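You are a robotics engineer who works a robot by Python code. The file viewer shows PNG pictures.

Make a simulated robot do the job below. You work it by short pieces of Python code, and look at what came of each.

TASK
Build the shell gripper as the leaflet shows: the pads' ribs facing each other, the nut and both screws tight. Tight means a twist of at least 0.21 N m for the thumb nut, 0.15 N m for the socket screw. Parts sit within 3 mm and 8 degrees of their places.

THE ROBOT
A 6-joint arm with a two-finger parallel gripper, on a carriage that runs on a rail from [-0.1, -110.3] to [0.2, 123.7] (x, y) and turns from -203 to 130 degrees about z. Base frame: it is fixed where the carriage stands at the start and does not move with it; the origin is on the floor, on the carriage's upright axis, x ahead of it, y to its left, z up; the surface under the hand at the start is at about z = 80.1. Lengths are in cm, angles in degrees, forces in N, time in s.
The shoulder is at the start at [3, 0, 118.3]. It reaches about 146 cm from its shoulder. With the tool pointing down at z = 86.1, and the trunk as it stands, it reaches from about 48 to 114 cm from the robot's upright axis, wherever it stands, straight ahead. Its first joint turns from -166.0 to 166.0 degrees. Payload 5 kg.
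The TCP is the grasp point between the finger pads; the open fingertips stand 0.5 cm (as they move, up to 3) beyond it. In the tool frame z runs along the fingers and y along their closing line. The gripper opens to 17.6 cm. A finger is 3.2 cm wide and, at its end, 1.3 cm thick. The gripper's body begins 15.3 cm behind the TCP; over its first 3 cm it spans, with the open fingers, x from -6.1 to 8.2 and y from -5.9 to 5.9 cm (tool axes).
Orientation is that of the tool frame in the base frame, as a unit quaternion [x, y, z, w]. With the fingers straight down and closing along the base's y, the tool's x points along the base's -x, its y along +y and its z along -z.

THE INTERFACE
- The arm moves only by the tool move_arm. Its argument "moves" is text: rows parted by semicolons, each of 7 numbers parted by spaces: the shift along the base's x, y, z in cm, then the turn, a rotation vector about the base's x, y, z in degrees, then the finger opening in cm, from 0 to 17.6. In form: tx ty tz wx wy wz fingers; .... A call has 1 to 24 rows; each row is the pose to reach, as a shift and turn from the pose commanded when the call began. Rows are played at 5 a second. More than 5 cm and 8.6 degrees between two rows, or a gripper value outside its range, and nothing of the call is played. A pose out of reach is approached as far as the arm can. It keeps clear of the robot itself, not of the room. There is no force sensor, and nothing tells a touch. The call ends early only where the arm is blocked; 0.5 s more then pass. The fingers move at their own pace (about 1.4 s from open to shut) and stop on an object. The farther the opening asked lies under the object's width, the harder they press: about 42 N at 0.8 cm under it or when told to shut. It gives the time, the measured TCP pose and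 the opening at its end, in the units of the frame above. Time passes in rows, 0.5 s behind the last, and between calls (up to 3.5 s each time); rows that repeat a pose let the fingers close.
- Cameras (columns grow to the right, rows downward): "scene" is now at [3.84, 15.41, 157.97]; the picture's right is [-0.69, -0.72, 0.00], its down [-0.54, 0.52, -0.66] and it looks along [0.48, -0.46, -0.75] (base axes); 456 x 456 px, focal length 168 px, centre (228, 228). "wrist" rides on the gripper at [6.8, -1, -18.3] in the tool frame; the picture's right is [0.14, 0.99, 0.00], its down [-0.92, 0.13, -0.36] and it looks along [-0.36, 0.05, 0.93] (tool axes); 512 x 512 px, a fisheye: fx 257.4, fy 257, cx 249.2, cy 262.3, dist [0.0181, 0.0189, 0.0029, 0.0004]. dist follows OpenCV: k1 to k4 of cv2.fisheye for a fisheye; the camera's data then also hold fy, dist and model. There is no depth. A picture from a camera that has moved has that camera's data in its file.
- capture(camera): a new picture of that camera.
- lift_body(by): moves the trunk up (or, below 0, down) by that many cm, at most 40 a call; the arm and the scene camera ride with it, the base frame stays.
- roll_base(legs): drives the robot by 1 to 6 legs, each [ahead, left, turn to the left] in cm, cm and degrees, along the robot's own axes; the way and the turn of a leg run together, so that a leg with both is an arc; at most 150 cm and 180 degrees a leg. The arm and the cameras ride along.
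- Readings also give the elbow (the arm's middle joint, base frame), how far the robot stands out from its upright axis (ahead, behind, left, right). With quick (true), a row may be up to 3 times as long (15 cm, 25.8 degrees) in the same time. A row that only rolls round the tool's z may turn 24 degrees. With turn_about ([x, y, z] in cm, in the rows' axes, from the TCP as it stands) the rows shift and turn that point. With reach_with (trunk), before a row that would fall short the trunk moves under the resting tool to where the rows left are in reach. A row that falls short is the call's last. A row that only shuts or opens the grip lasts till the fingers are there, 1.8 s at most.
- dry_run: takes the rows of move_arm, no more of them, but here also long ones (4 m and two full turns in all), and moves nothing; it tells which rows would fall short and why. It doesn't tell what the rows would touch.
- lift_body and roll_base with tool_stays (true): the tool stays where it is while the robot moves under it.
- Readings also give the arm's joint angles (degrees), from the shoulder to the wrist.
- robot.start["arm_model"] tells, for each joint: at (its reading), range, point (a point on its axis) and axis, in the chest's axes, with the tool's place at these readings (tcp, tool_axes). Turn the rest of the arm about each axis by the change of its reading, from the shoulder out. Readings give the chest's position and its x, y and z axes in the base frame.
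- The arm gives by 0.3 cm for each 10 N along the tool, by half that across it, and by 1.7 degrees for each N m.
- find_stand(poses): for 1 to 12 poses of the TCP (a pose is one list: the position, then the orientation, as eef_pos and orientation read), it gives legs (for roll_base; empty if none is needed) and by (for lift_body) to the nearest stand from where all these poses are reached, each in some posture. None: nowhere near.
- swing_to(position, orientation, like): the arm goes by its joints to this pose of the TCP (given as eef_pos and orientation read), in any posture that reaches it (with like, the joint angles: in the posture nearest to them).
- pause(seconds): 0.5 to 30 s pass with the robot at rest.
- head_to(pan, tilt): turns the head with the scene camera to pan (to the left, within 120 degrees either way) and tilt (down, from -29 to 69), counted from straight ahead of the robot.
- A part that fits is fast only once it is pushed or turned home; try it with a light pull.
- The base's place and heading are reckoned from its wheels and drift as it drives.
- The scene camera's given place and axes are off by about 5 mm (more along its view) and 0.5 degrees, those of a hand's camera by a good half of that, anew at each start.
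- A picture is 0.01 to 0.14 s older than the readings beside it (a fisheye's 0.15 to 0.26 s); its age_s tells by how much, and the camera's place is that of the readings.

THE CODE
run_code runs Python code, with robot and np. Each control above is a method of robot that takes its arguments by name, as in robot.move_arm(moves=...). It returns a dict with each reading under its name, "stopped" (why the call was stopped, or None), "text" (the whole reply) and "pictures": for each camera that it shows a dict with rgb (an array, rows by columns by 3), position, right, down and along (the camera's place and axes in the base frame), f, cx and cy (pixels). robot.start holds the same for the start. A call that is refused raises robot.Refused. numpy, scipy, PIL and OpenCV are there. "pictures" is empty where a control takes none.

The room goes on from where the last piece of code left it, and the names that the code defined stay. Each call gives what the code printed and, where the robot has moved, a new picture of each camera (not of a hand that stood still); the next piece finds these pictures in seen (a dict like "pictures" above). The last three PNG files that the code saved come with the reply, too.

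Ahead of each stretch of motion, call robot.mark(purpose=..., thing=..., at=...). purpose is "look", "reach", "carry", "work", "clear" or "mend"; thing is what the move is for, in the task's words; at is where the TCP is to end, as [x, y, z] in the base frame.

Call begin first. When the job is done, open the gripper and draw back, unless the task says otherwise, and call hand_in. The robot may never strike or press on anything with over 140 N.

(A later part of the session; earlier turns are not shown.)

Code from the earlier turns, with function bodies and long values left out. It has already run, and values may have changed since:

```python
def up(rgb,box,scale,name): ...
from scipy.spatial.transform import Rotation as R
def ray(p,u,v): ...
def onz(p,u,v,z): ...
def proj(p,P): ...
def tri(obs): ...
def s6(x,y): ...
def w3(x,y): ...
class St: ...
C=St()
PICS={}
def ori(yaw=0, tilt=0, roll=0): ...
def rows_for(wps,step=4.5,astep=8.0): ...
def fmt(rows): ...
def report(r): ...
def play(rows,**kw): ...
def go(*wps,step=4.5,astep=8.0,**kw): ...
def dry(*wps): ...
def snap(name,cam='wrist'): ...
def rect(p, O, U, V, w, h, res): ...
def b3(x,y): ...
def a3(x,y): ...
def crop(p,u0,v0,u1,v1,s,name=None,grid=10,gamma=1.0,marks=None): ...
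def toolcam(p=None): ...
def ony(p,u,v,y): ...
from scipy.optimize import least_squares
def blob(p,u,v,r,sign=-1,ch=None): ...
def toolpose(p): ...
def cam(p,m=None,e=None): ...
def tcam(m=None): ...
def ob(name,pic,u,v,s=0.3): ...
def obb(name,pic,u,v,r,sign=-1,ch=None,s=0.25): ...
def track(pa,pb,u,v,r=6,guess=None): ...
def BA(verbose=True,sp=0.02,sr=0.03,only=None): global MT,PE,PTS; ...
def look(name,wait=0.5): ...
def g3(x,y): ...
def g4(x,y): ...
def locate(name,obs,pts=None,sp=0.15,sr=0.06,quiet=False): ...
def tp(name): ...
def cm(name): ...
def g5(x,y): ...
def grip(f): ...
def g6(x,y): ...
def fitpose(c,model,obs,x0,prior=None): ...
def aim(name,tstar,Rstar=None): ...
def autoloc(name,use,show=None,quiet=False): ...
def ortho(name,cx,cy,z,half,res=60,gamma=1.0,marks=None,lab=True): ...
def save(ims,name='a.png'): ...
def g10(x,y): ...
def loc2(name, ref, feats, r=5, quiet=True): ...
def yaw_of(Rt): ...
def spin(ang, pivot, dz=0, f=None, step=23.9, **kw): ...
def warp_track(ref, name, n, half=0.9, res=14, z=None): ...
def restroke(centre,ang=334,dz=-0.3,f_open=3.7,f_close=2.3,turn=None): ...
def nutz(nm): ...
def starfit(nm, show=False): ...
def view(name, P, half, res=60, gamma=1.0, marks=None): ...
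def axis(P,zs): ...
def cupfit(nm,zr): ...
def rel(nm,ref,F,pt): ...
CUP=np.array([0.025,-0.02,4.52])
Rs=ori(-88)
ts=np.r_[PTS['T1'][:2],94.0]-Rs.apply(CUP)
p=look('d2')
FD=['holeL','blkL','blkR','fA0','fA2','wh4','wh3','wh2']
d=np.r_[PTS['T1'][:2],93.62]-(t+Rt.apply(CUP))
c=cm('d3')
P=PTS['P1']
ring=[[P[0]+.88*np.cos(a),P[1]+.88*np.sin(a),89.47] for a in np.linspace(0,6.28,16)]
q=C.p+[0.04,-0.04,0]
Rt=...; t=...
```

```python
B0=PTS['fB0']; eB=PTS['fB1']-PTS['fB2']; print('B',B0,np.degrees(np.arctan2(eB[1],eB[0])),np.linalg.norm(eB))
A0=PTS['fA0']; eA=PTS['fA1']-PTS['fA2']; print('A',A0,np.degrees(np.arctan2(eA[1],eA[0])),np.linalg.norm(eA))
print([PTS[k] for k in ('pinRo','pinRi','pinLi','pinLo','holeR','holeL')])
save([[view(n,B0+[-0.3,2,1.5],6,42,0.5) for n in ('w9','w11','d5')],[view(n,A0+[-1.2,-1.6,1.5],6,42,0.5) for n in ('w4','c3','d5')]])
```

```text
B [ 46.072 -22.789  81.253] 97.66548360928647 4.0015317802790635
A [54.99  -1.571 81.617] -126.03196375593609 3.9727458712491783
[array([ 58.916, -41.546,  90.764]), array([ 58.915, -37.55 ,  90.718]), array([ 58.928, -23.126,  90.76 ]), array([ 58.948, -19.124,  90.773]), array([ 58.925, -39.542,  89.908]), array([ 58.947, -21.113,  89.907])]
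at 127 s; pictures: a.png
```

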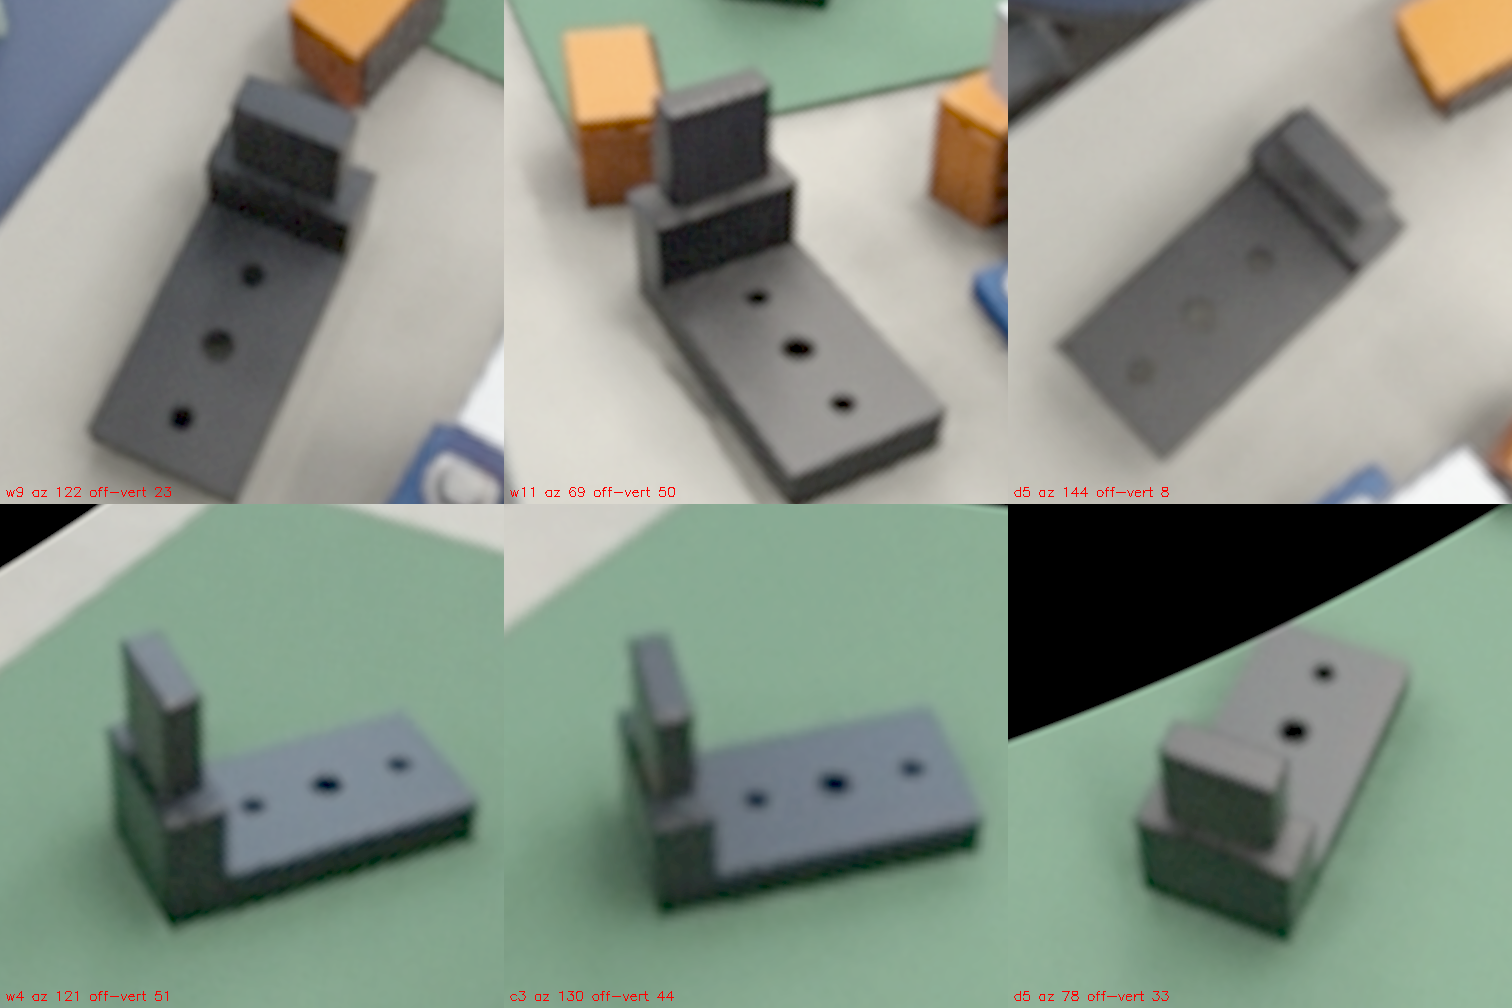

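```python
def vob(name,P,half,res,x,y):
    c=cm(name); P=np.array(P,float); d=P-c['position']; d/=np.linalg.norm(d)
    U=np.cross(d,[0,0,1.]); U/=np.linalg.norm(U); V=np.cross(d,U); n=int(2*half*res)
    Q=P+((x%n)/res-half)*U+((y%n)/res-half)*V
    return (c,*proj(c,Q))
RB=R.from_euler('z',97.67,degrees=True); RA=R.from_euler('z',-126.0,degrees=True)
PB=B0+[-0.3,2,1.5]; PA=A0+[-1.2,-1.6,1.5]
def tb(*o): X,e=tri([vob(n,PB,6,42,x,y) for n,x,y in o]); return RB.inv().apply(X-B0),np.abs(e).max()
def ta(*o): X,e=tri([vob(n,PA,6,42,x,y) for n,x,y in o]); return RA.inv().apply(X-A0),np.abs(e).max()
print('foot end L',tb(('w9',89,432),('w11',790,478),('d5',1056,347)))
print('foot end R',tb(('w11',946,410),('d5',1164,461)))
print('tongue top far L',tb(('w9',249,75),('w11',656,93),('d5',1305,105)))
print('tongue top far R',tb(('w9',357,119),('w11',758,67),('d5',1392,192)))
print('tongue top near L',tb(('w9',234,107),('w11',668,122)))
print('tongue top near R',tb(('w9',343,150),('w11',772,91)))
print('step top far R',tb(('w9',375,175),('w11',783,160),('d5',1409,225)))
print('step top near L',tb(('w9',208,176),('w11',651,227)))
print('step top near R',tb(('w9',349,229),('w11',797,187)))
print('A tongue',ta(('w4',166,715),('d5',1277,792)),ta(('w4',203,699),('d5',1291,760)),ta(('w4',122,639),('d5',1160,750)))
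print('A step',ta(('w4',166,825),('d5',1293,876)),ta(('w4',226,810),('d5',1315,822)),'bottom',ta(('w4',174,926),('d5',1288,942)),ta(('w4',113,829),('d5',1146,887)))
P1c=np.array([44.3,-13.3,82.0]); P2c=np.array([54,-18,82.0])
save([[view(n,P1c,4,45,0.6) for n in ('w3','w9','w11','d5')],[view(n,P2c,4,45,0.6) for n in ('w1','w9','w11','d5')]])
```

```text
foot end L (array([-3.131,  1.958, -0.218]), np.float64(0.5))
foot end R (array([-3.107, -1.975, -0.124]), np.float64(0.4))
tongue top far L (array([4.572, 1.29 , 4.904]), np.float64(0.4))
tongue top far R (array([ 4.589, -1.35 ,  4.828]), np.float64(0.5))
tongue top near L (array([3.867, 1.316, 4.536]), np.float64(0.0))
tongue top near R (array([ 3.821, -1.337,  4.605]), np.float64(0.4))
step top far R (array([ 4.891, -2.022,  1.783]), np.float64(2.3))
step top near L (array([3.416, 1.914, 1.87 ]), np.float64(1.9))
step top near R (array([ 3.386, -1.873,  1.843]), np.float64(0.0))
A tongue (array([4.599, 1.524, 4.606]), np.float64(0.4)) (array([3.769, 1.492, 4.737]), np.float64(0.0)) (array([ 4.722, -1.137,  4.859]), np.float64(0.2))
A step (array([4.94 , 2.102, 2.032]), np.float64(0.0)) (array([3.433, 1.983, 1.916]), np.float64(0.4)) bottom (array([ 4.885,  2.024, -1.245]), np.float64(0.5)) (array([ 5.07 , -1.706, -1.13 ]), np.float64(0.0))
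at 127 s; pictures: a.png
```

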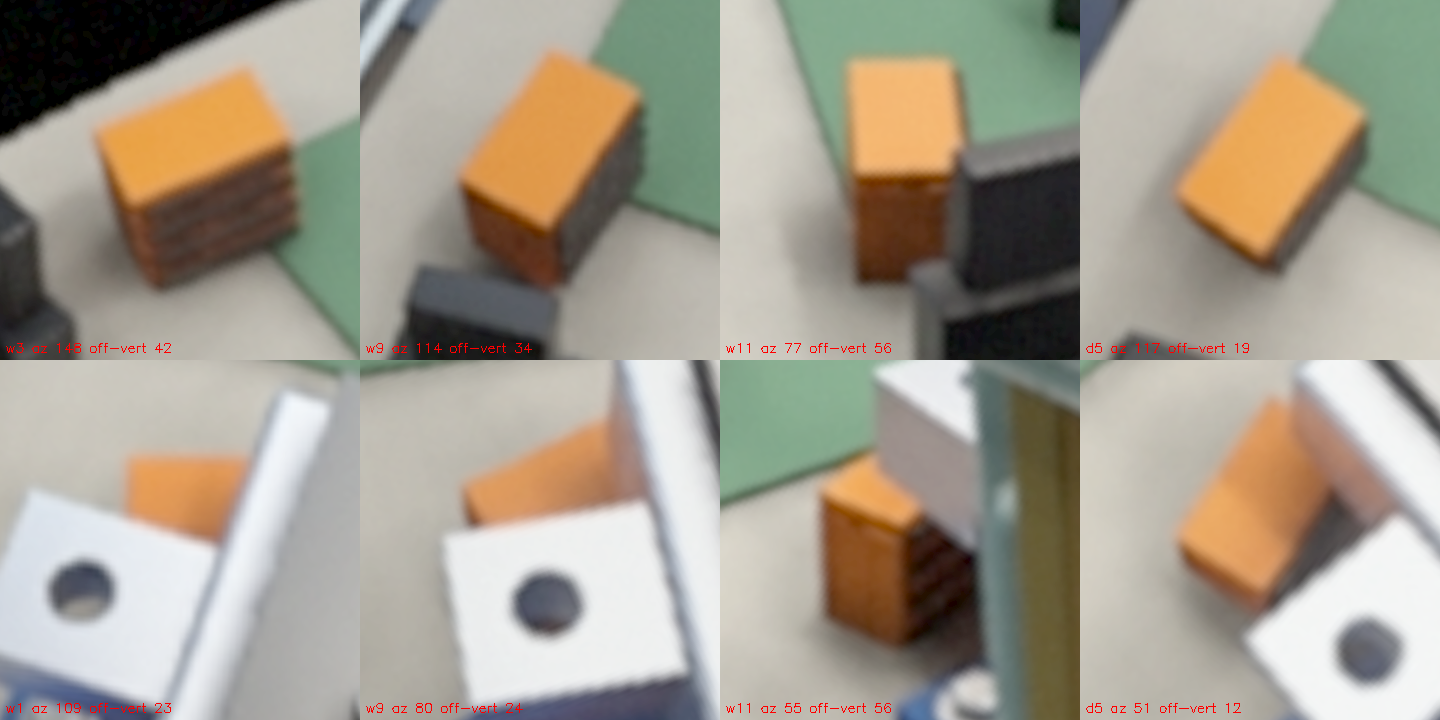

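```python
tc=tcam(); p=PICS['d0']
a=crop(p,125,210,235,330,7); b=crop(p,265,220,375,340,7); save([a,b])
def onx(p,u,v,x):
    d=ray(p,u,v); o=np.array(p['position']); return o+d*(x-o[0])/d[0]
def ob0(n,P,half,res,x,y): return vob(n,P,half,res,x,y)
# white block corners
for nm,uvs in (('w9',[(146.6,152.5),(178,154),(145,193),(174,196)]),('d0',[g10(1172,294),g10(1288,322),g10(1159,422),g10(1270,439)]),('d2',[(823/3,417/3),(808/3,505/3)])):
    print(nm,[onz(cm(nm),*uv,87.83) for uv in uvs])
c=cm('d0'); print('block bottom',[onx(c,*g10(*a),51.75) for a in [(1131,294),(1118,408)]])
print('body side',[onx(c,*g10(*a),55.85) for a in [(1190,523),(1261,557)]])
dry(([45.9,-21.6,92],ori(-82.3),4.6),([45.9,-21.6,83.25],))
dry(([44.3,-13.3,92],ori(-82.3),4.6),([44.3,-13.3,84],))
```

```text
w9 [array([ 51.865, -40.143,  87.83 ]), array([ 51.835, -37.232,  87.83 ]), array([ 55.475, -40.06 ,  87.83 ]), array([ 55.493, -37.273,  87.83 ])]
d0 [array([ 51.808, -37.204,  87.83 ]), array([ 55.506, -37.239,  87.83 ]), array([ 51.932, -40.429,  87.83 ]), array([ 55.536, -40.398,  87.83 ])]
d2 [array([ 51.934, -20.237,  87.83 ]), array([ 51.998, -23.532,  87.83 ])]
block bottom [array([ 51.75 , -37.21 ,  85.694]), array([ 51.75 , -40.372,  85.779])]
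body side [array([ 55.85 , -43.743,  84.207]), array([ 55.85 , -43.592,  88.159])]
every row is in reach
would fall short: row 2 (row 2: joint 3 at its end (1 is at the shoulder); short by 6.1 cm and 0.0 degrees; the last pose is in reach with the trunk moved by -10.0 cm; with reach_with the robot looks for a place from which the rows are in reach)
at 127 s; pictures: scene, wrist, a.png
```

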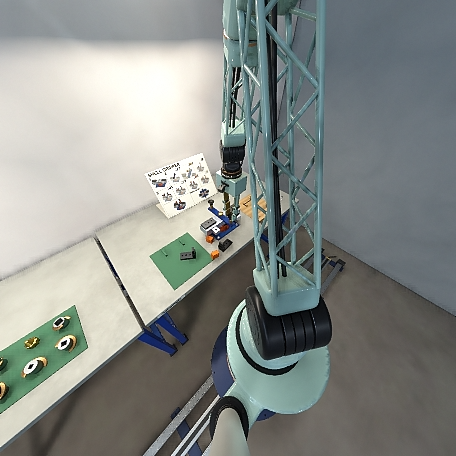

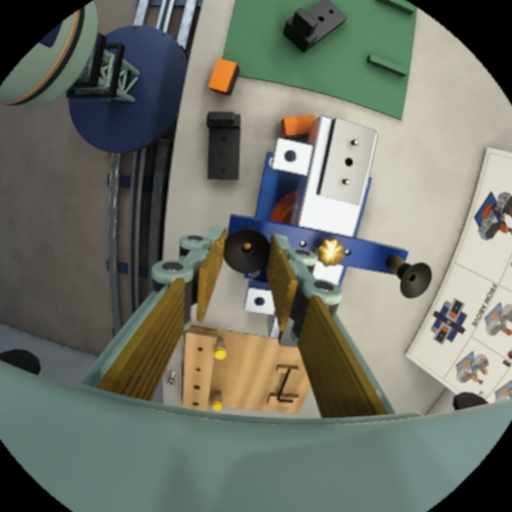

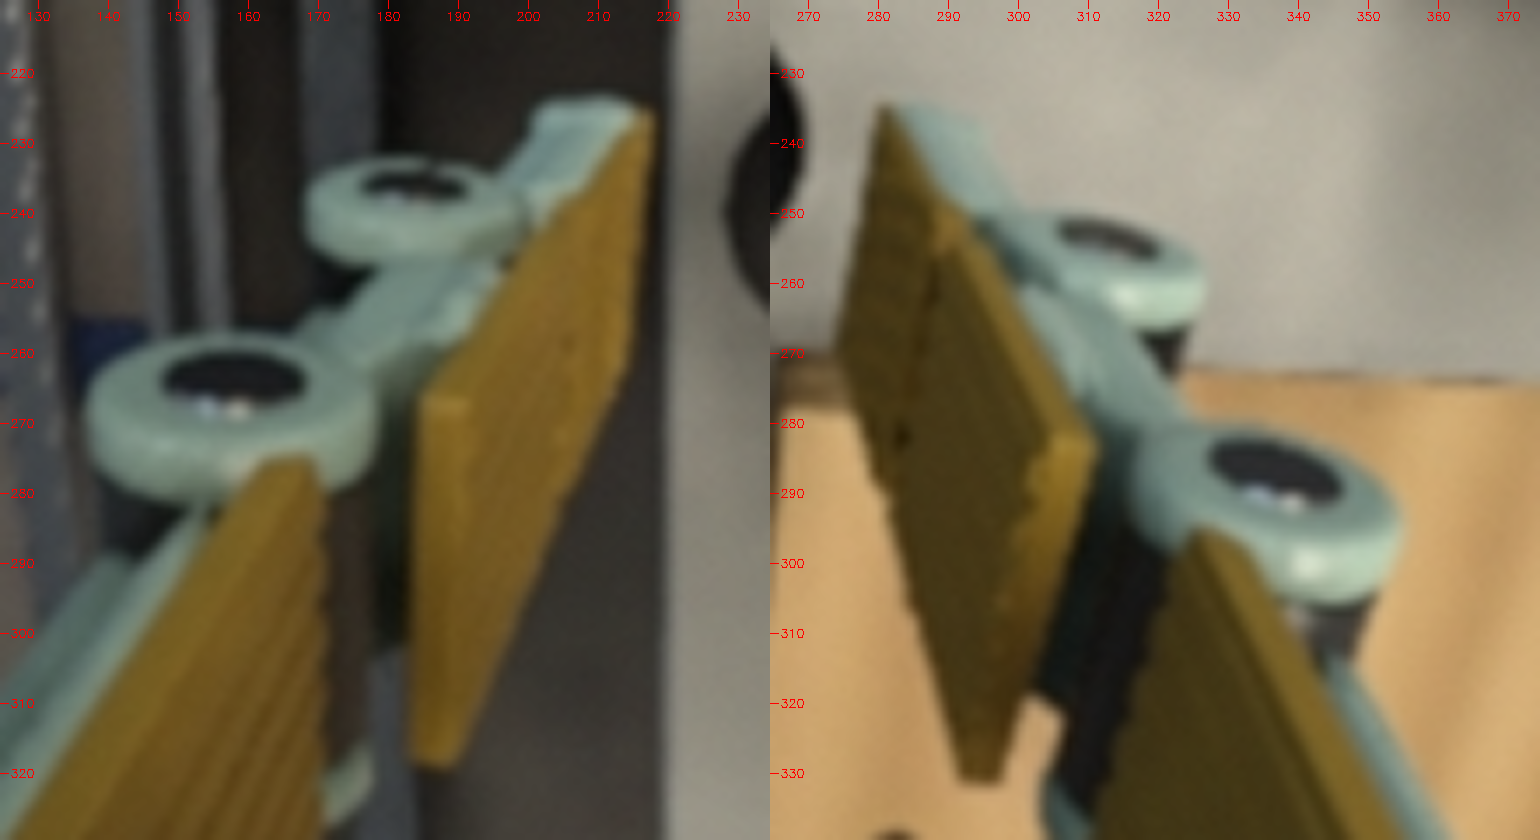

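```python
def mirror(a,b):
    s=least_squares(lambda X:np.r_[proj(tc,X*[1,-1,1])-a,proj(tc,X)-b],[1.6,3,0]); return s.x,np.round(s.fun,1)
print('gap 5.18')
for n,a,b in [('tip',(218,225.5),(280.3,234.5)),('tip outer',(202.3,225),(294,237.5)),('small cap',(183.6,236.2),(312.8,253.7)),('small outer',(168.2,239),(326.6,258.5)),('big cap',(158,264),(336.8,287)),('big outer',(137,267),(354.8,294)),('mid pad top',(191.3,266),(305,282)),('prox pad',(169.3,275),(325.6,295)),('prox outer',(80,385),(395,412))]:
    print(n,*mirror(np.array(a),np.array(b)))
print('open')
for n,a,b in [('small cap',(84,236.5),(405.5,279.5)),('big cap',(30,268),(450,319))]:
    print(n,*mirror(np.array(a),np.array(b)))
```

```text
gap 5.18
tip [1.717 2.548 2.323] [-0.   0.2  0.  -0.2]
tip outer [1.163 4.099 4.073] [ 0.  -0.1 -0.   0.1]
small cap [ 1.568  4.516 -1.168] [ 0.  -0.1 -0.   0.1]
small outer [ 1.336  5.57  -1.295] [ 0.1 -1.  -0.1  1. ]
big cap [ 1.747  4.467 -6.682] [ 0.  -0.2 -0.   0.2]
big outer [ 1.472  5.569 -6.743] [ 0.1 -0.6 -0.1  0.6]
mid pad top [ 1.664  2.873 -6.268] [-0.1  0.5  0.1 -0.5]
prox pad [ 1.68   3.623 -7.565] [ 0. -0. -0.  0.]
prox outer [  0.949   4.618 -13.749] [ 0.5 -1.6  0.2  1.8]
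open
small cap [ 1.728 10.498 -4.17 ] [ 0. -0. -0.  0.]
big cap [ 1.552 10.764 -8.863] [ 0.2 -1.2 -0.1  1.3]
at 127 s; pictures: none, as the robot has not moved
```

```python
robot.mark(purpose='clear',thing='suction cup',at=[50.5,-30.3,99.2])
go((C.p+[0,0,0.8],),(None,None,4.9))
GB=B0+RB.apply([1.2,0,0])
robot.mark(purpose='reach',thing='black finger',at=[GB[0],GB[1],83.25])
go(([50.4,-30.3,99.3],),([47,-24,98],ori(-84),4.7),([GB[0]-0.1,GB[1],94],ori(-82.3)),([GB[0]-0.1,GB[1],88.3],None,None,3))
p=look('e0')
FE=['fB0','fB1','fB2','blkL','holeL','fA0','fA2']
crop(p,0,0,512,400,3,'a.png',grid=20,marks=[proj(cam(p),PTS[n]) for n in FE])
```

```text
t 127.9 pos [50.38, -30.26, 96.76] err [-0.07   0.166  0.002] rot err [ 0.     0.    -0.138] gap 4.92 J [32.6, 29.3, 0.0, 130.5, -0.1, 20.2, 55.6] stopped None
t 129.8 pos [45.68, -21.57, 88.39] err [-0.132  0.03   0.09 ] rot err [-0.086  0.075  0.004] gap 4.7 J [26.7, 35.7, 0.0, 141.9, -3.1, 2.6, 58.8] stopped None
e0 tool [ 45.8   -21.672  88.319] -cmd [-0.011 -0.072  0.019] read-tool [-0.08   0.072  0.061] rot [-0.163  0.008 -0.155] gap 4.7 J [26.7, 35.7, 0.0, 142.0, -3.3, 2.3, 58.9]
at 130 s; pictures: scene, wrist, a.png
```

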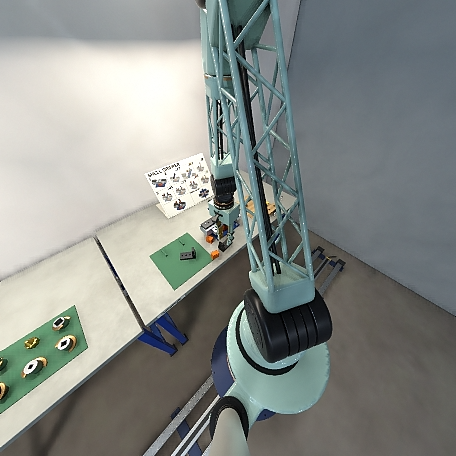

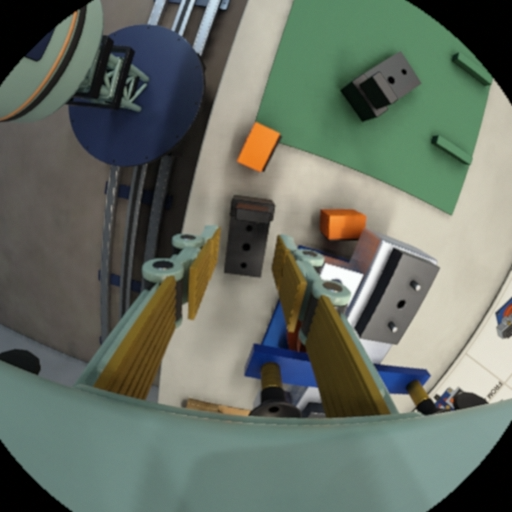

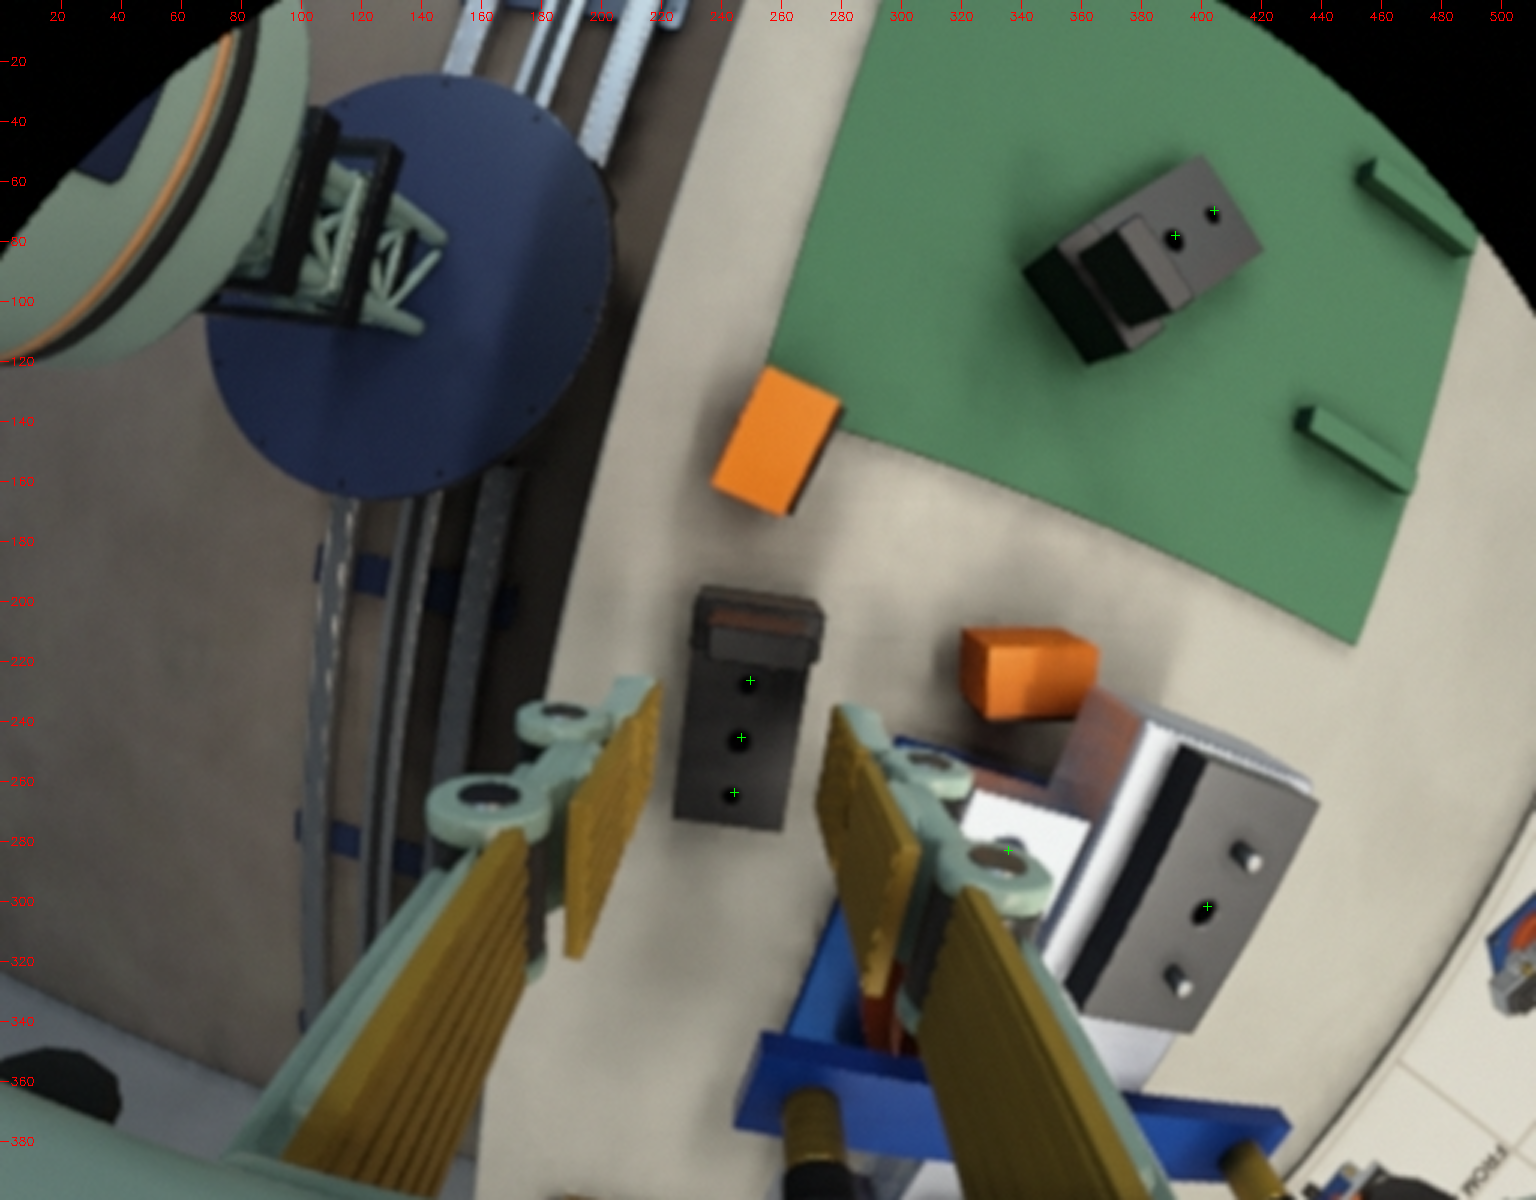

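```python
FE=['fB0','fB1','fB2','holeL','fA0','fA2']
t,Rt,o_=autoloc('e0',FE); print(t-C.p)
q=aim('e0',[GB[0]-0.03,GB[1],83.25])[0]
go((q,None,4.6,1.8))
look('e1'); t,Rt,o_=autoloc('e1',FE); print(t-C.p,Rt.inv().apply(B0-t))
```

```text
e0 e [0.013 0.192 0.015 0.004 0.002 0.074] tool [ 45.813 -21.48   88.333] res {'fB0': [0.1, 0.2], 'fB1': [0.0, 0.2], 'fB2': [0.2, 0.1], 'holeL': [-0.1, -0.2], 'fA0': [-0.1, -0.2], 'fA2': [0.0, -0.1]}
[0.002 0.12  0.033]
t 131.4 pos [45.97, -21.79, 83.14] err [ 0.09  -0.07  -0.077] rot err [-0.075 -0.086 -0.083] gap 4.64 J [26.8, 41.8, 0.0, 142.0, 0.8, -4.0, 54.7] stopped None
e1 tool [ 45.964 -21.6    83.005] -cmd [ 0.084  0.12  -0.212] read-tool [-0.014 -0.18   0.145] rot [-0.089 -0.143 -0.194] gap 4.64 J [26.8, 41.8, 0.0, 142.1, 0.8, -4.1, 54.7]
e1 e [-0.105 -0.041  0.071 -0.048  0.015  0.069] tool [ 45.859 -21.641  83.076] res {'fB0': [-0.0, -0.1], 'fB1': [-0.1, 0.4], 'fB2': [-0.1, 0.0], 'holeL': [0.4, -0.2], 'fA0': [-3.7, 3.6], 'fA2': [0.5, -1.0]}
[-0.021  0.079 -0.141] [-1.161  0.056  1.827]
at 132 s; pictures: scene, wrist
```

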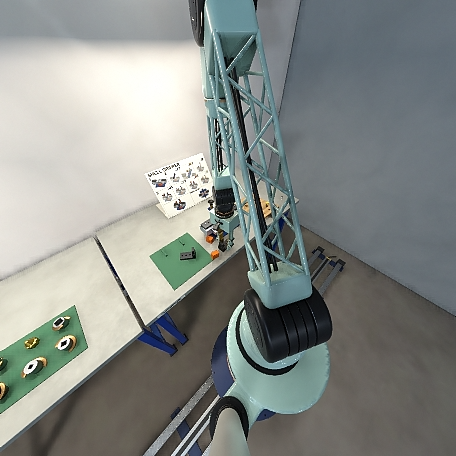

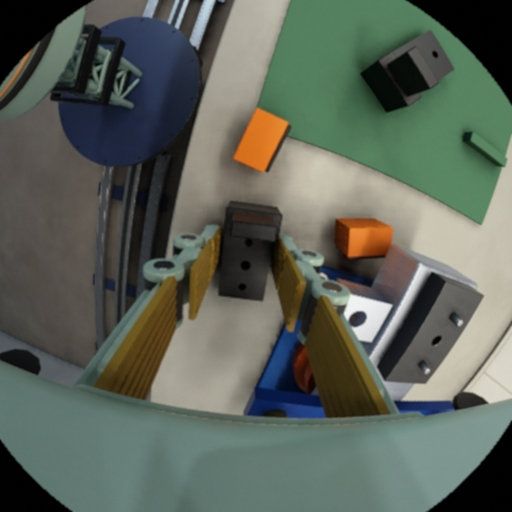

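```python
grip(3.0)
p=look('e2')
BRK=dict(h0=(0,0,0),h1=(2.0,0,0),h2=(-2.0,0,0))
def brk_in_hand(nm,guess):
    p=PICS[nm]; o={}
    for k,v in BRK.items():
        uv=proj(tcam(),guess[0]+guess[1].apply(v)); o[k]=(*blob(p,*uv,6.5 if k=='h0' else 5.5),0.25)
    print(o); return o
g0=(np.array([-1.16,0.0,1.83]),R.from_euler('x',180,degrees=True))
o=brk_in_hand('e2',g0)
hb,Rhb=fitpose(tcam(),BRK,o,g0,prior=[1,1,0.04,0.2,0.2,2])
robot.mark(purpose='carry',thing='black finger',at=[58.92,-38.38,93.0])
Rs=Rhb.inv()
Rs=R.from_euler('z',90,degrees=True)*Rhb.inv(); print(Rs.apply([1,0,0]),yaw_of(Rs))
HR=np.array([58.92,-39.545,89.91])
ts=HR+[0,0,1.3+0.85+0.8]-Rs.apply(hb)
go((C.p+[0,0,4.4],),(C.p+[0,0,12],),([47.5,-23,99.6],ori(-84)),([57.5,-36.5,99.8],Rs),(ts+[0,0.2,2.5],),(ts,None,None,2.6))
p=look('e3')
crop(p,0,0,512,400,3,'a.png',grid=20,marks=[proj(cam(p),PTS[n]) for n in ('holeL','blkL','blkR','boltR','pinRi','pinRo','wh4','wh3','wh2','keyD','pinN','pinF')])
```

```text
t 132.9 pos [45.95, -21.78, 83.16] err [ 0.07  -0.06  -0.057] rot err [-0.075 -0.086 -0.083] gap 3.99 J [26.8, 41.8, 0.0, 142.1, 0.8, -4.0, 54.7] stopped None
e2 tool [ 45.961 -21.608  83.014] -cmd [ 0.081  0.112 -0.203] read-tool [-0.021 -0.172  0.146] rot [-0.084 -0.133 -0.193] gap 3.99 J [26.8, 41.8, 0.0, 142.1, 0.8, -4.0, 54.7]
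{'h0': (np.float64(244.33), np.float64(264.92), 0.25), 'h1': (np.float64(247.69), np.float64(241.5), 0.25), 'h2': (np.float64(241.14), np.float64(286.23), 0.25)}
fit [-1.143 -0.006  1.821 -0.    -0.028 -0.007] sd [0.02  0.012 0.039 0.2   0.197 0.409] res {'h0': [-0.0, -0.2], 'h1': [-0.0, 0.2], 'h2': [0.0, -0.1]}
[0. 1. 0.] -90.00677370829936
t 136.1 pos [59.0, -38.54, 94.79] err [ 0.074 -0.137  0.109] rot err [-0.028 -0.162 -0.074] gap 3.99 J [34.6, 36.5, 0.0, 116.2, 0.1, 27.1, 55.3] stopped None
e3 tool [ 58.964 -38.383  94.725] -cmd [0.037 0.02  0.044] read-tool [ 0.036 -0.137  0.045] rot [ 0.028 -0.085 -0.022] gap 3.99 J [34.6, 36.5, 0.0, 116.1, 0.1, 27.2, 55.3]
at 137 s; pictures: scene, wrist, a.png
```

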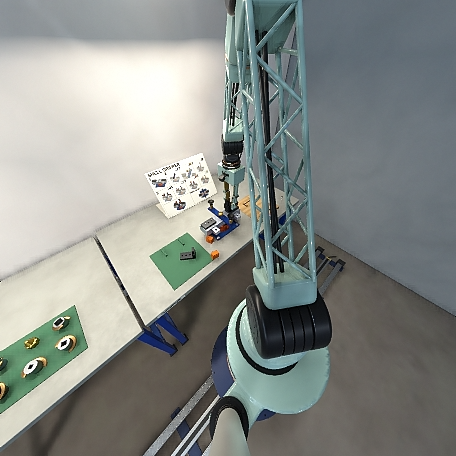

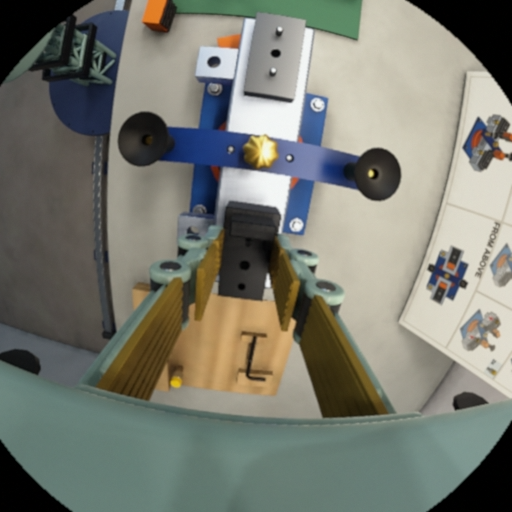

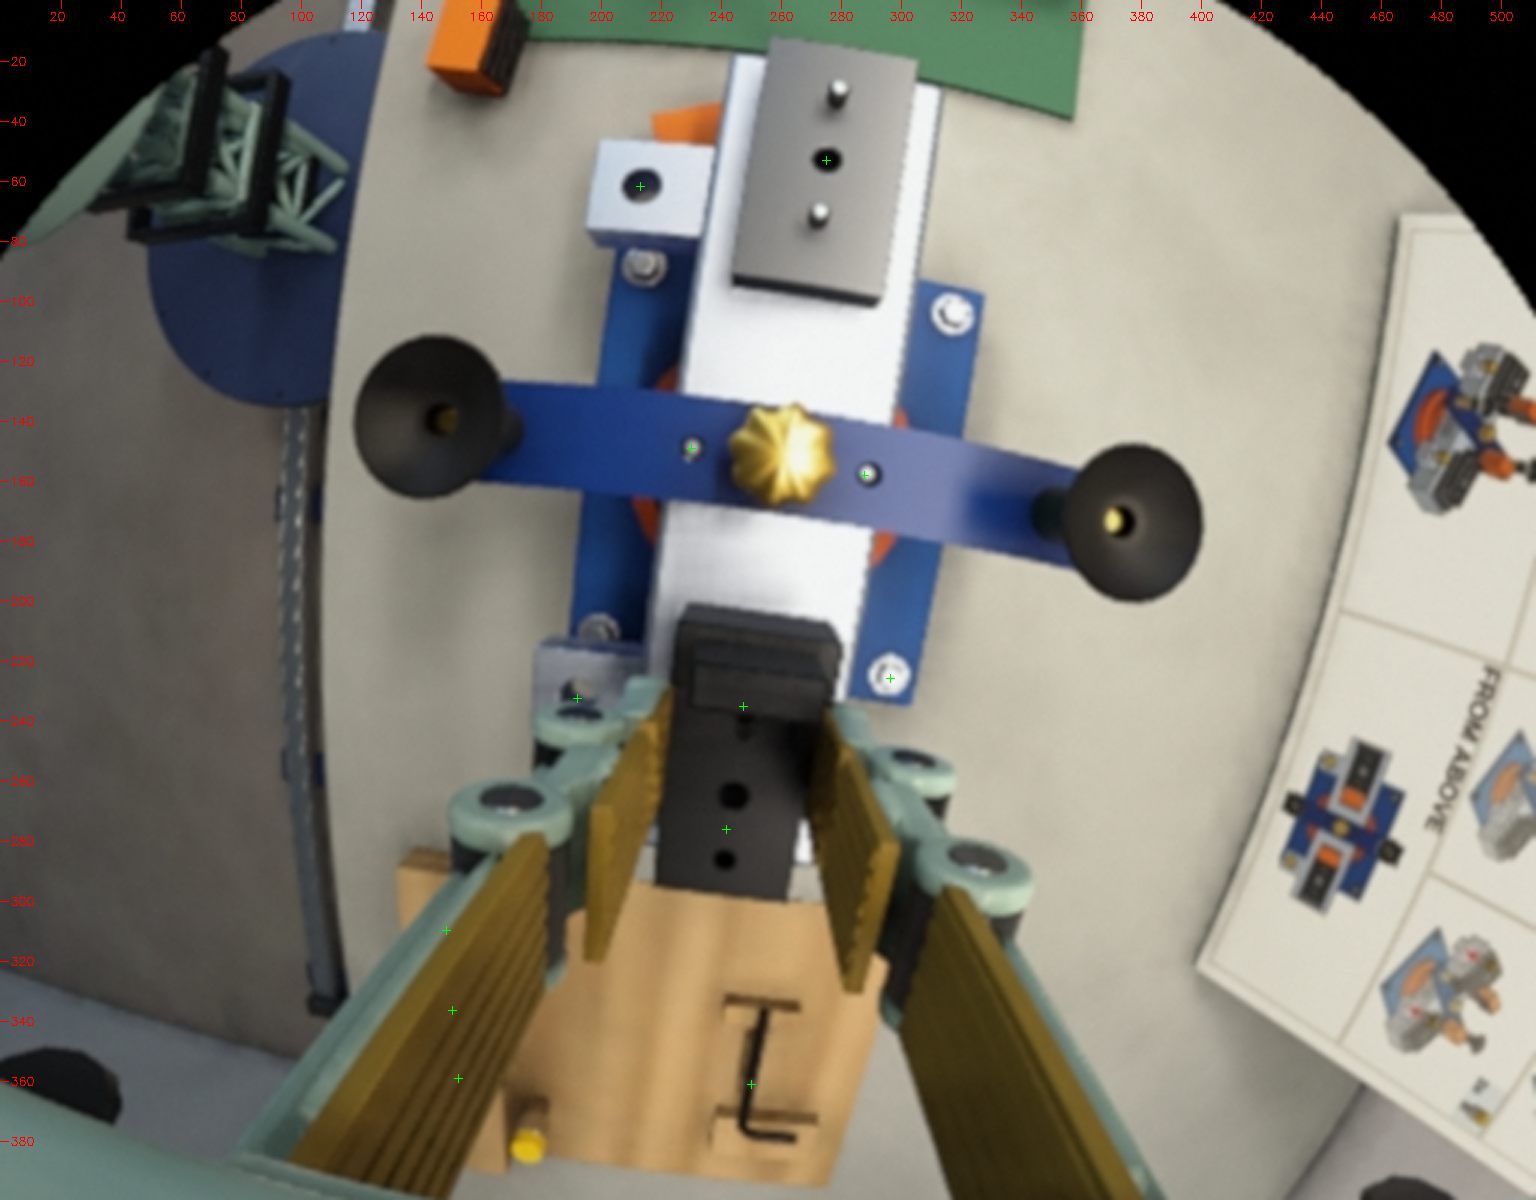

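```python
def f3(x,y): return (x/3-.5,y/3-.5)
p=PICS['e3']
o=dict(holeL=(*blob(p,*f3(827,159),7),.25),blkL=(*blob(p,*f3(642,186),8.5),.4),pinLo=(*f3(840,88),.5),pinLi=(*f3(820,212),.5),
       boltL=(*f3(953,312),.5),boltR=(*f3(889,676),.5),plateL=(*f3(986,293),.7),plateR=(*f3(912,705),.7),matc=(*f3(1075,122),.7),plugB=(*f3(528,1146),.6),
       pinN=(*f3(692,448),.6),pinF=(*f3(869,474),.6))
t,Rt=locate('e3',o,sr=0.08)
hb2,Rhb2=fitpose(tcam(),BRK,brk_in_hand('e3',g0),g0,prior=[1,1,0.04,0.2,0.2,2])
for k,v in BRK.items(): print(k,t+Rt.apply(hb+Rhb.apply(np.array(v)+[0,0,-1.3])))
print(PTS['pinRi'],PTS['pinRo'],PTS['holeR'],'true-cmd',t-C.p)
```

```text
e3 e [-0.046 -0.043  0.123 -0.063 -0.002  0.016] tool [ 58.918 -38.425  94.847] res {'holeL': [-0.0, -0.1], 'blkL': [0.1, 0.1], 'pinLo': [-0.0, 0.0], 'pinLi': [-0.0, -0.3], 'boltL': [0.8, 0.6], 'boltR': [0.5, 0.0], 'plateL': [-0.3, 0.9], 'plateR': [-1.2, 0.6], 'matc': [-1.0, -0.5], 'plugB': [0.2, 0.7], 'pinN': [0.5, -0.4], 'pinF': [-1.4, -0.2]}
{'h0': (np.float64(244.36), np.float64(264.94), 0.25), 'h1': (np.float64(248.0), np.float64(239.99), 0.25), 'h2': (np.float64(241.17), np.float64(286.19), 0.25)}
fit [-1.078 -0.004  1.782  0.    -0.146  0.08 ] sd [0.02  0.012 0.039 0.2   0.197 0.408] res {'h0': [0.1, -0.8], 'h1': [-0.1, 1.1], 'h2': [0.1, -0.5]}
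h0 [ 58.916 -39.569  91.727]
h1 [ 58.916 -37.569  91.726]
h2 [ 58.916 -41.569  91.728]
[ 58.915 -37.55   90.718] [ 58.916 -41.546  90.764] [ 58.925 -39.542  89.908] true-cmd [-0.008 -0.023  0.166]
at 137 s; pictures: none, as the robot has not moved
```

```python
FR=['holeL','blkL','pinLo','pinLi','boltL','boltR','plateL','matc','plugB','pinN','pinF','leafnut','leafR']
HBOT=hb+Rhb.apply([0,0,-1.3])
q=C.p+[0,0.02,0]
go((q+[0,0,-0.7],),(q+[0,0,-1.3],))
look('e4'); t=rel('e4','e3',FR,HBOT)
if t[2]-C.p[2]<0.28:
    go((q+[0,0,-1.75],),(q+[0,0,-2.15],))
    look('e5'); t=rel('e5','e3',FR,HBOT)
    save([crop(PICS[n],200,190,300,310,6,gamma=0.5) for n in ('e4','e5')])
```

```text
t 137.4 pos [58.95, -38.47, 93.36] err [ 0.024 -0.087 -0.021] rot err [ 0.053 -0.081 -0.074] gap 3.99 J [34.5, 37.6, 0.0, 116.4, 0.1, 25.9, 55.3] stopped None
e4 tool [ 58.937 -38.347  93.419] -cmd [0.011 0.035 0.038] read-tool [ 0.023 -0.093 -0.059] rot [ 0.077 -0.069 -0.031] gap 3.99 J [34.5, 37.6, 0.0, 116.4, 0.1, 25.9, 55.4]
e4 part [ 58.915 -39.497  90.348] true-cmd [-0.007  0.026  0.089] rot [ 0.035 -0.052 -0.019]
t 138.4 pos [58.98, -38.42, 93.2] err [ 0.054 -0.037  0.669] rot err [ 0.053 -0.081  0.007] gap 3.99 J [34.5, 37.8, 0.0, 116.4, 0.2, 25.8, 55.3] stopped None
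e5 tool [ 58.975 -38.343  93.175] -cmd [0.049 0.04  0.643] read-tool [ 0.005 -0.077  0.025] rot [ 0.116 -0.094  0.054] gap 3.99 J [34.5, 37.8, 0.0, 116.4, 0.2, 25.8, 55.3]
e5 part [ 58.911 -39.474  90.203] true-cmd [-0.013  0.046  0.795] rot [ 0.085 -0.068  0.019]
at 139 s; pictures: scene, wrist, a.png
```

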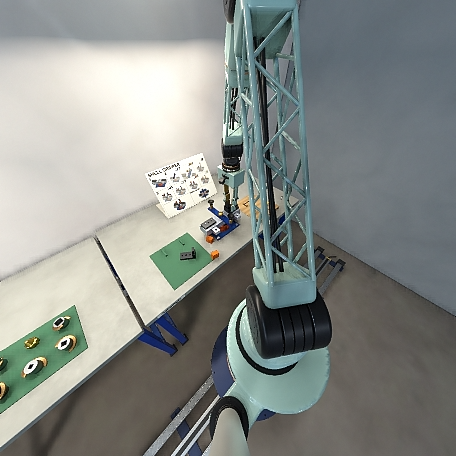

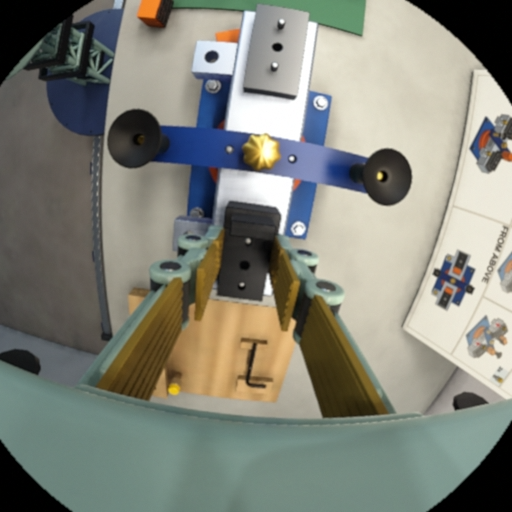

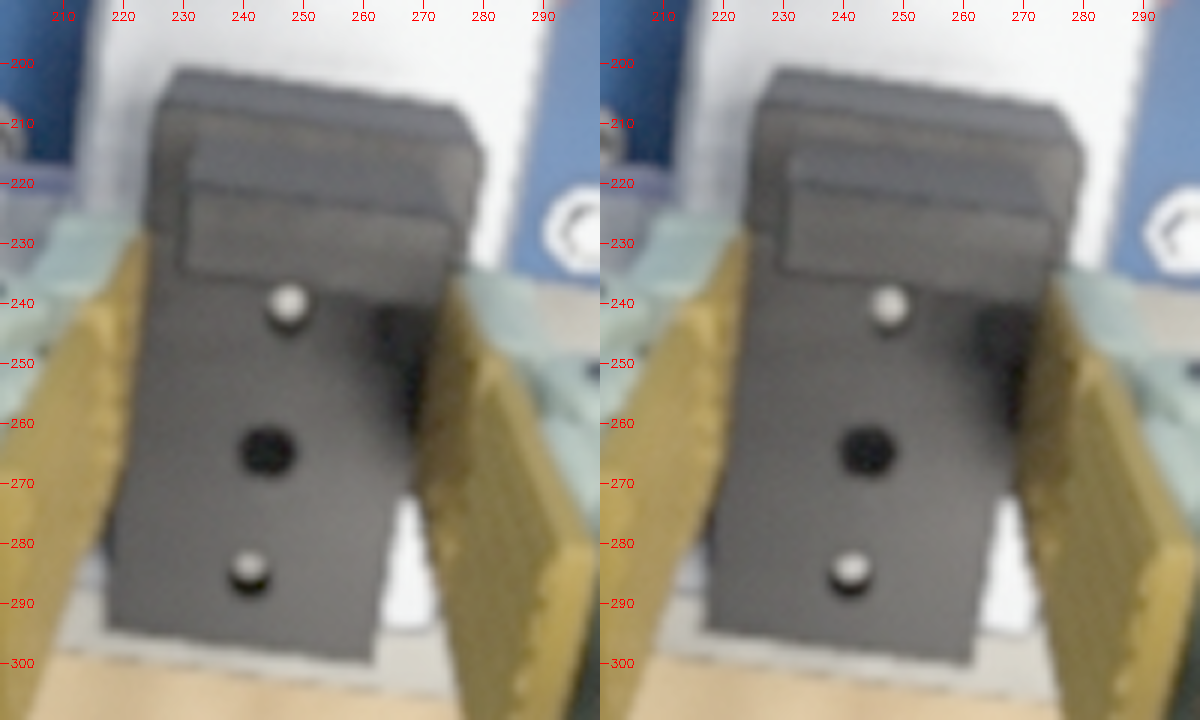

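```python
robot.mark(purpose='clear',thing='black finger',at=[58.9,-38.3,99.5])
go((C.p+[0,0,0.7],None,4.9))
GA=A0+RA.apply([1.2,0,0])
robot.mark(purpose='reach',thing='black finger',at=[GA[0],GA[1],83.6])
go(([58.9,-38.2,99.6],),([57.5,-22,100],ori(-104),5.2),([54.8,-5.5,95],ori(-122)),([GA[0],GA[1],88.8],ori(-126),None,3.5))
p=look('f0')
FA=['fA0','fA1','fA2','holeL','blkL']
t,Rt,o_=autoloc('f0',FA); print(t-C.p)
crop(p,0,0,512,400,3,'a.png',grid=20,marks=[proj(cm('f0'),PTS[n]) for n in FA+['matc','matd']])
```

```text
t 139.9 pos [58.84, -38.51, 93.2] err [-0.086 -0.127 -0.031] rot err [ 0.053 -0.081  0.007] gap 4.87 J [34.5, 37.7, 0.0, 116.6, 0.2, 25.6, 55.3] stopped None
t 142.7 pos [54.26, -2.57, 88.65] err [-0.024 -0.028 -0.15 ] rot err [-0.206  0.152  0.258] gap 5.17 J [2.6, 35.9, 0.0, 137.6, -2.6, 6.7, 125.9] stopped None
f0 tool [54.209 -2.384 88.753] -cmd [-0.076  0.158 -0.047] read-tool [ 0.081 -0.186 -0.133] rot [-0.009  0.214  0.178] gap 5.17 J [2.8, 35.9, 0.0, 137.7, -0.3, 6.6, 123.3]
f0 e [ 0.116  0.013  0.085 -0.005 -0.023 -0.027] tool [54.324 -2.371 88.838] res {'fA0': [0.1, -0.1], 'fA1': [-0.3, -0.6], 'fA2': [0.3, 0.2], 'holeL': [-0.7, 0.8], 'blkL': [0.8, -0.2]}
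[0.04  0.171 0.038]
at 143 s; pictures: scene, wrist, a.png
```

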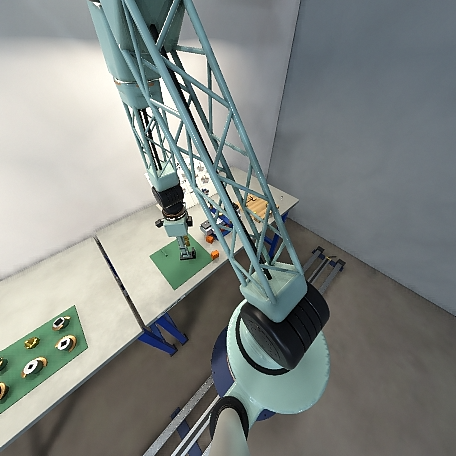

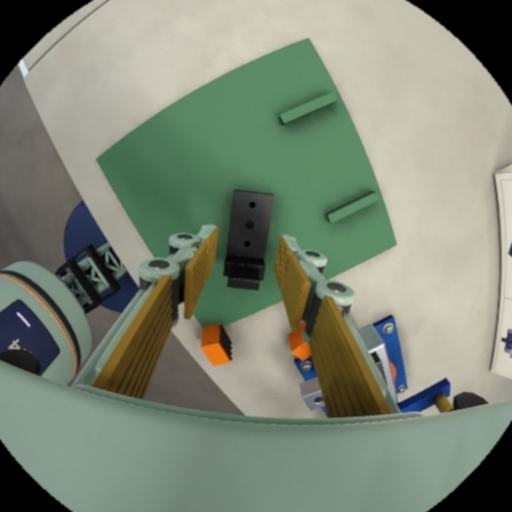

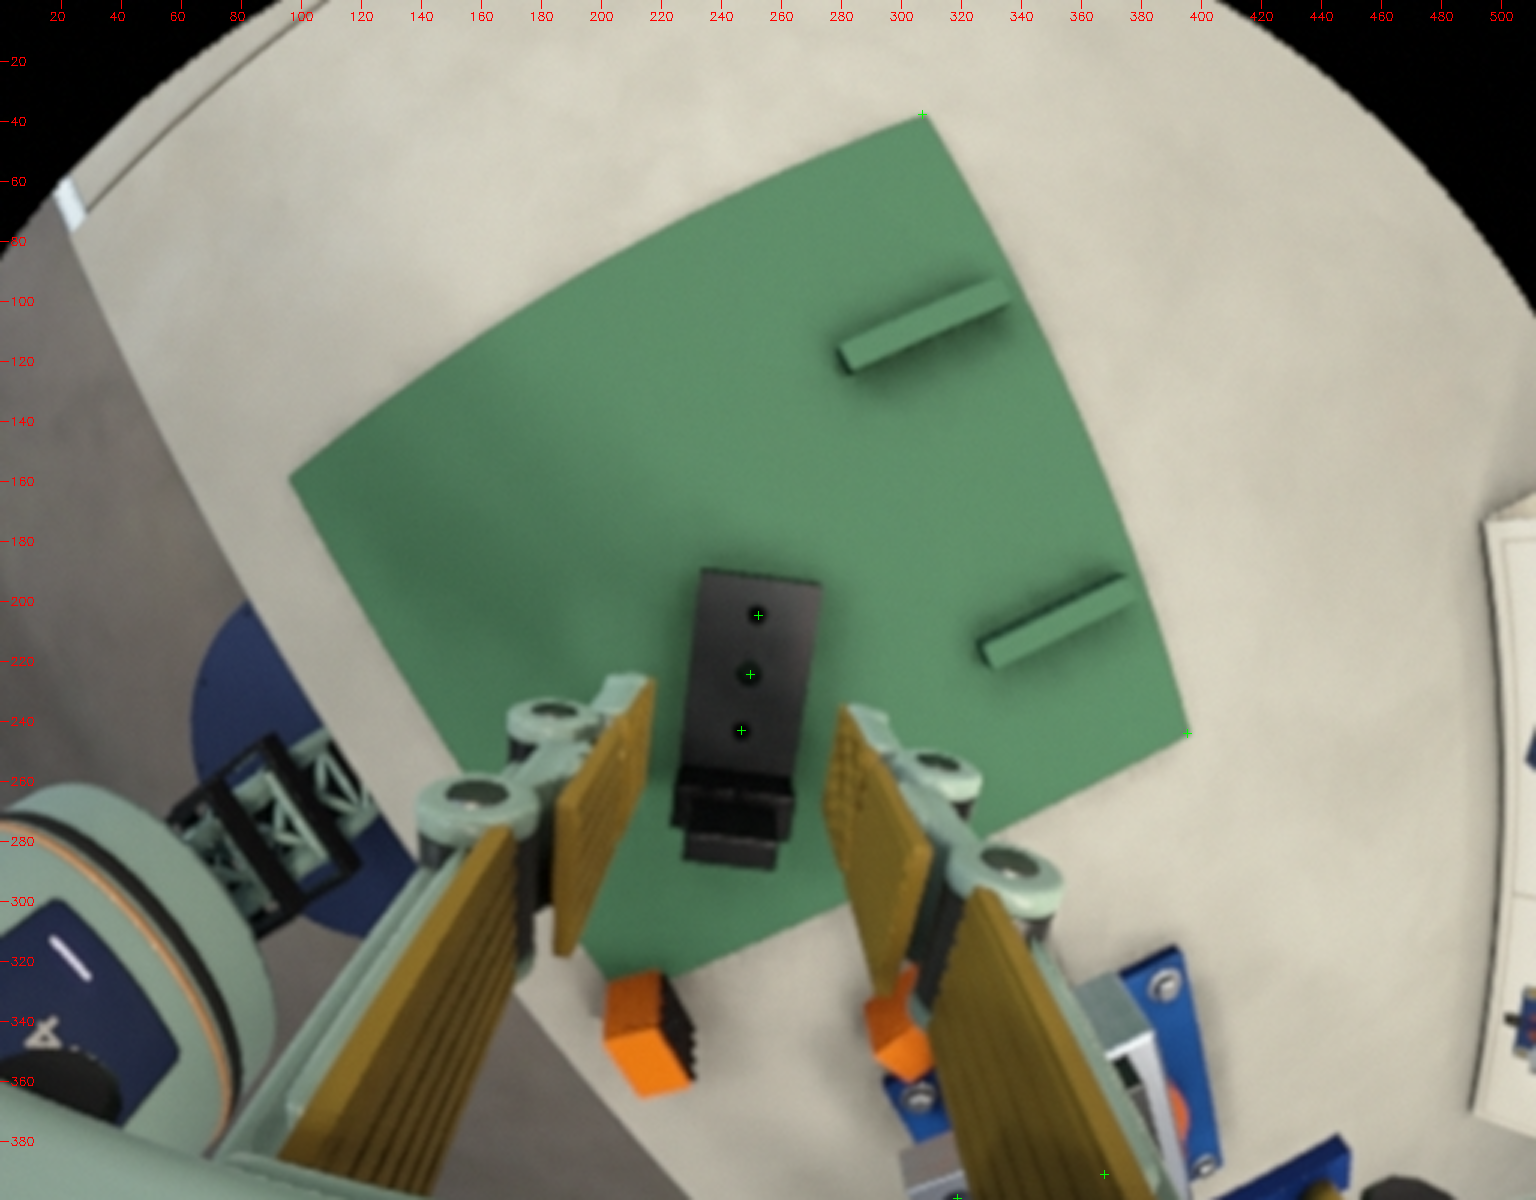

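```python
p=PICS['f0']
o={n:o_[n] for n in ('fA0','fA1','fA2')}; o.update(matc=(*f3(1191,735),.6),matd=(*f3(926,113),.6),boltL=(*f3(1165,987),.6),plateL=(*f3(1179,943),.7))
t,Rt=locate('f0',o); OF0=o
q=aim('f0',[GA[0],GA[1],83.62])[0]
go((q,None,4.8,1.8))
grip(3.0)
p=look('f1')
t,Rt=toolpose(p); 
g0=(np.array([1.2,0.0,t[2]-A0[2]]),R.from_euler('y',180,degrees=True))
o=brk_in_hand('f1',g0)
hb,Rhb=fitpose(tcam(),BRK,o,g0,prior=[1,1,0.1,0.2,0.2,2])
save([crop(p,200,190,300,330,6,gamma=0.5)])
```

```text
f0 e [ 0.114  0.016  0.067 -0.04  -0.005  0.009] tool [54.322 -2.368 88.82 ] res {'fA0': [0.1, -0.1], 'fA1': [-0.2, -0.5], 'fA2': [0.3, 0.2], 'matc': [-1.2, -0.5], 'matd': [-1.0, 0.3], 'boltL': [1.0, 1.2], 'plateL': [1.1, 3.7]}
t 144.3 pos [54.3, -2.72, 83.55] err [ 0.053 -0.004 -0.05 ] rot err [-0.002  0.256  0.156] gap 4.85 J [3.0, 41.5, 0.0, 137.7, -0.3, 1.0, 123.1] stopped None
t 145.1 pos [54.26, -2.72, 83.57] err [ 0.013 -0.004 -0.03 ] rot err [-0.002  0.256  0.156] gap 3.98 J [3.1, 41.5, 0.0, 137.8, 0.2, 1.0, 122.5] stopped None
f1 tool [54.48  -2.715 83.611] -cmd [0.234 0.001 0.011] read-tool [-0.22  -0.005 -0.041] rot [0.035 0.087 0.097] gap 3.98 J [3.1, 41.5, 0.0, 137.8, 0.2, 1.0, 122.5]
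{'h0': (np.float64(248.51), np.float64(236.63), 0.25), 'h1': (np.float64(244.92), np.float64(259.41), 0.25), 'h2': (np.float64(251.92), np.float64(211.99), 0.25)}
fit [ 1.25  -0.007  2.001  0.     0.008 -0.014] sd [0.026 0.012 0.083 0.2   0.199 0.398] res {'h0': [-0.1, -0.2], 'h1': [0.1, 0.1], 'h2': [0.1, 0.1]}
at 146 s; pictures: scene, wrist, a.png
```

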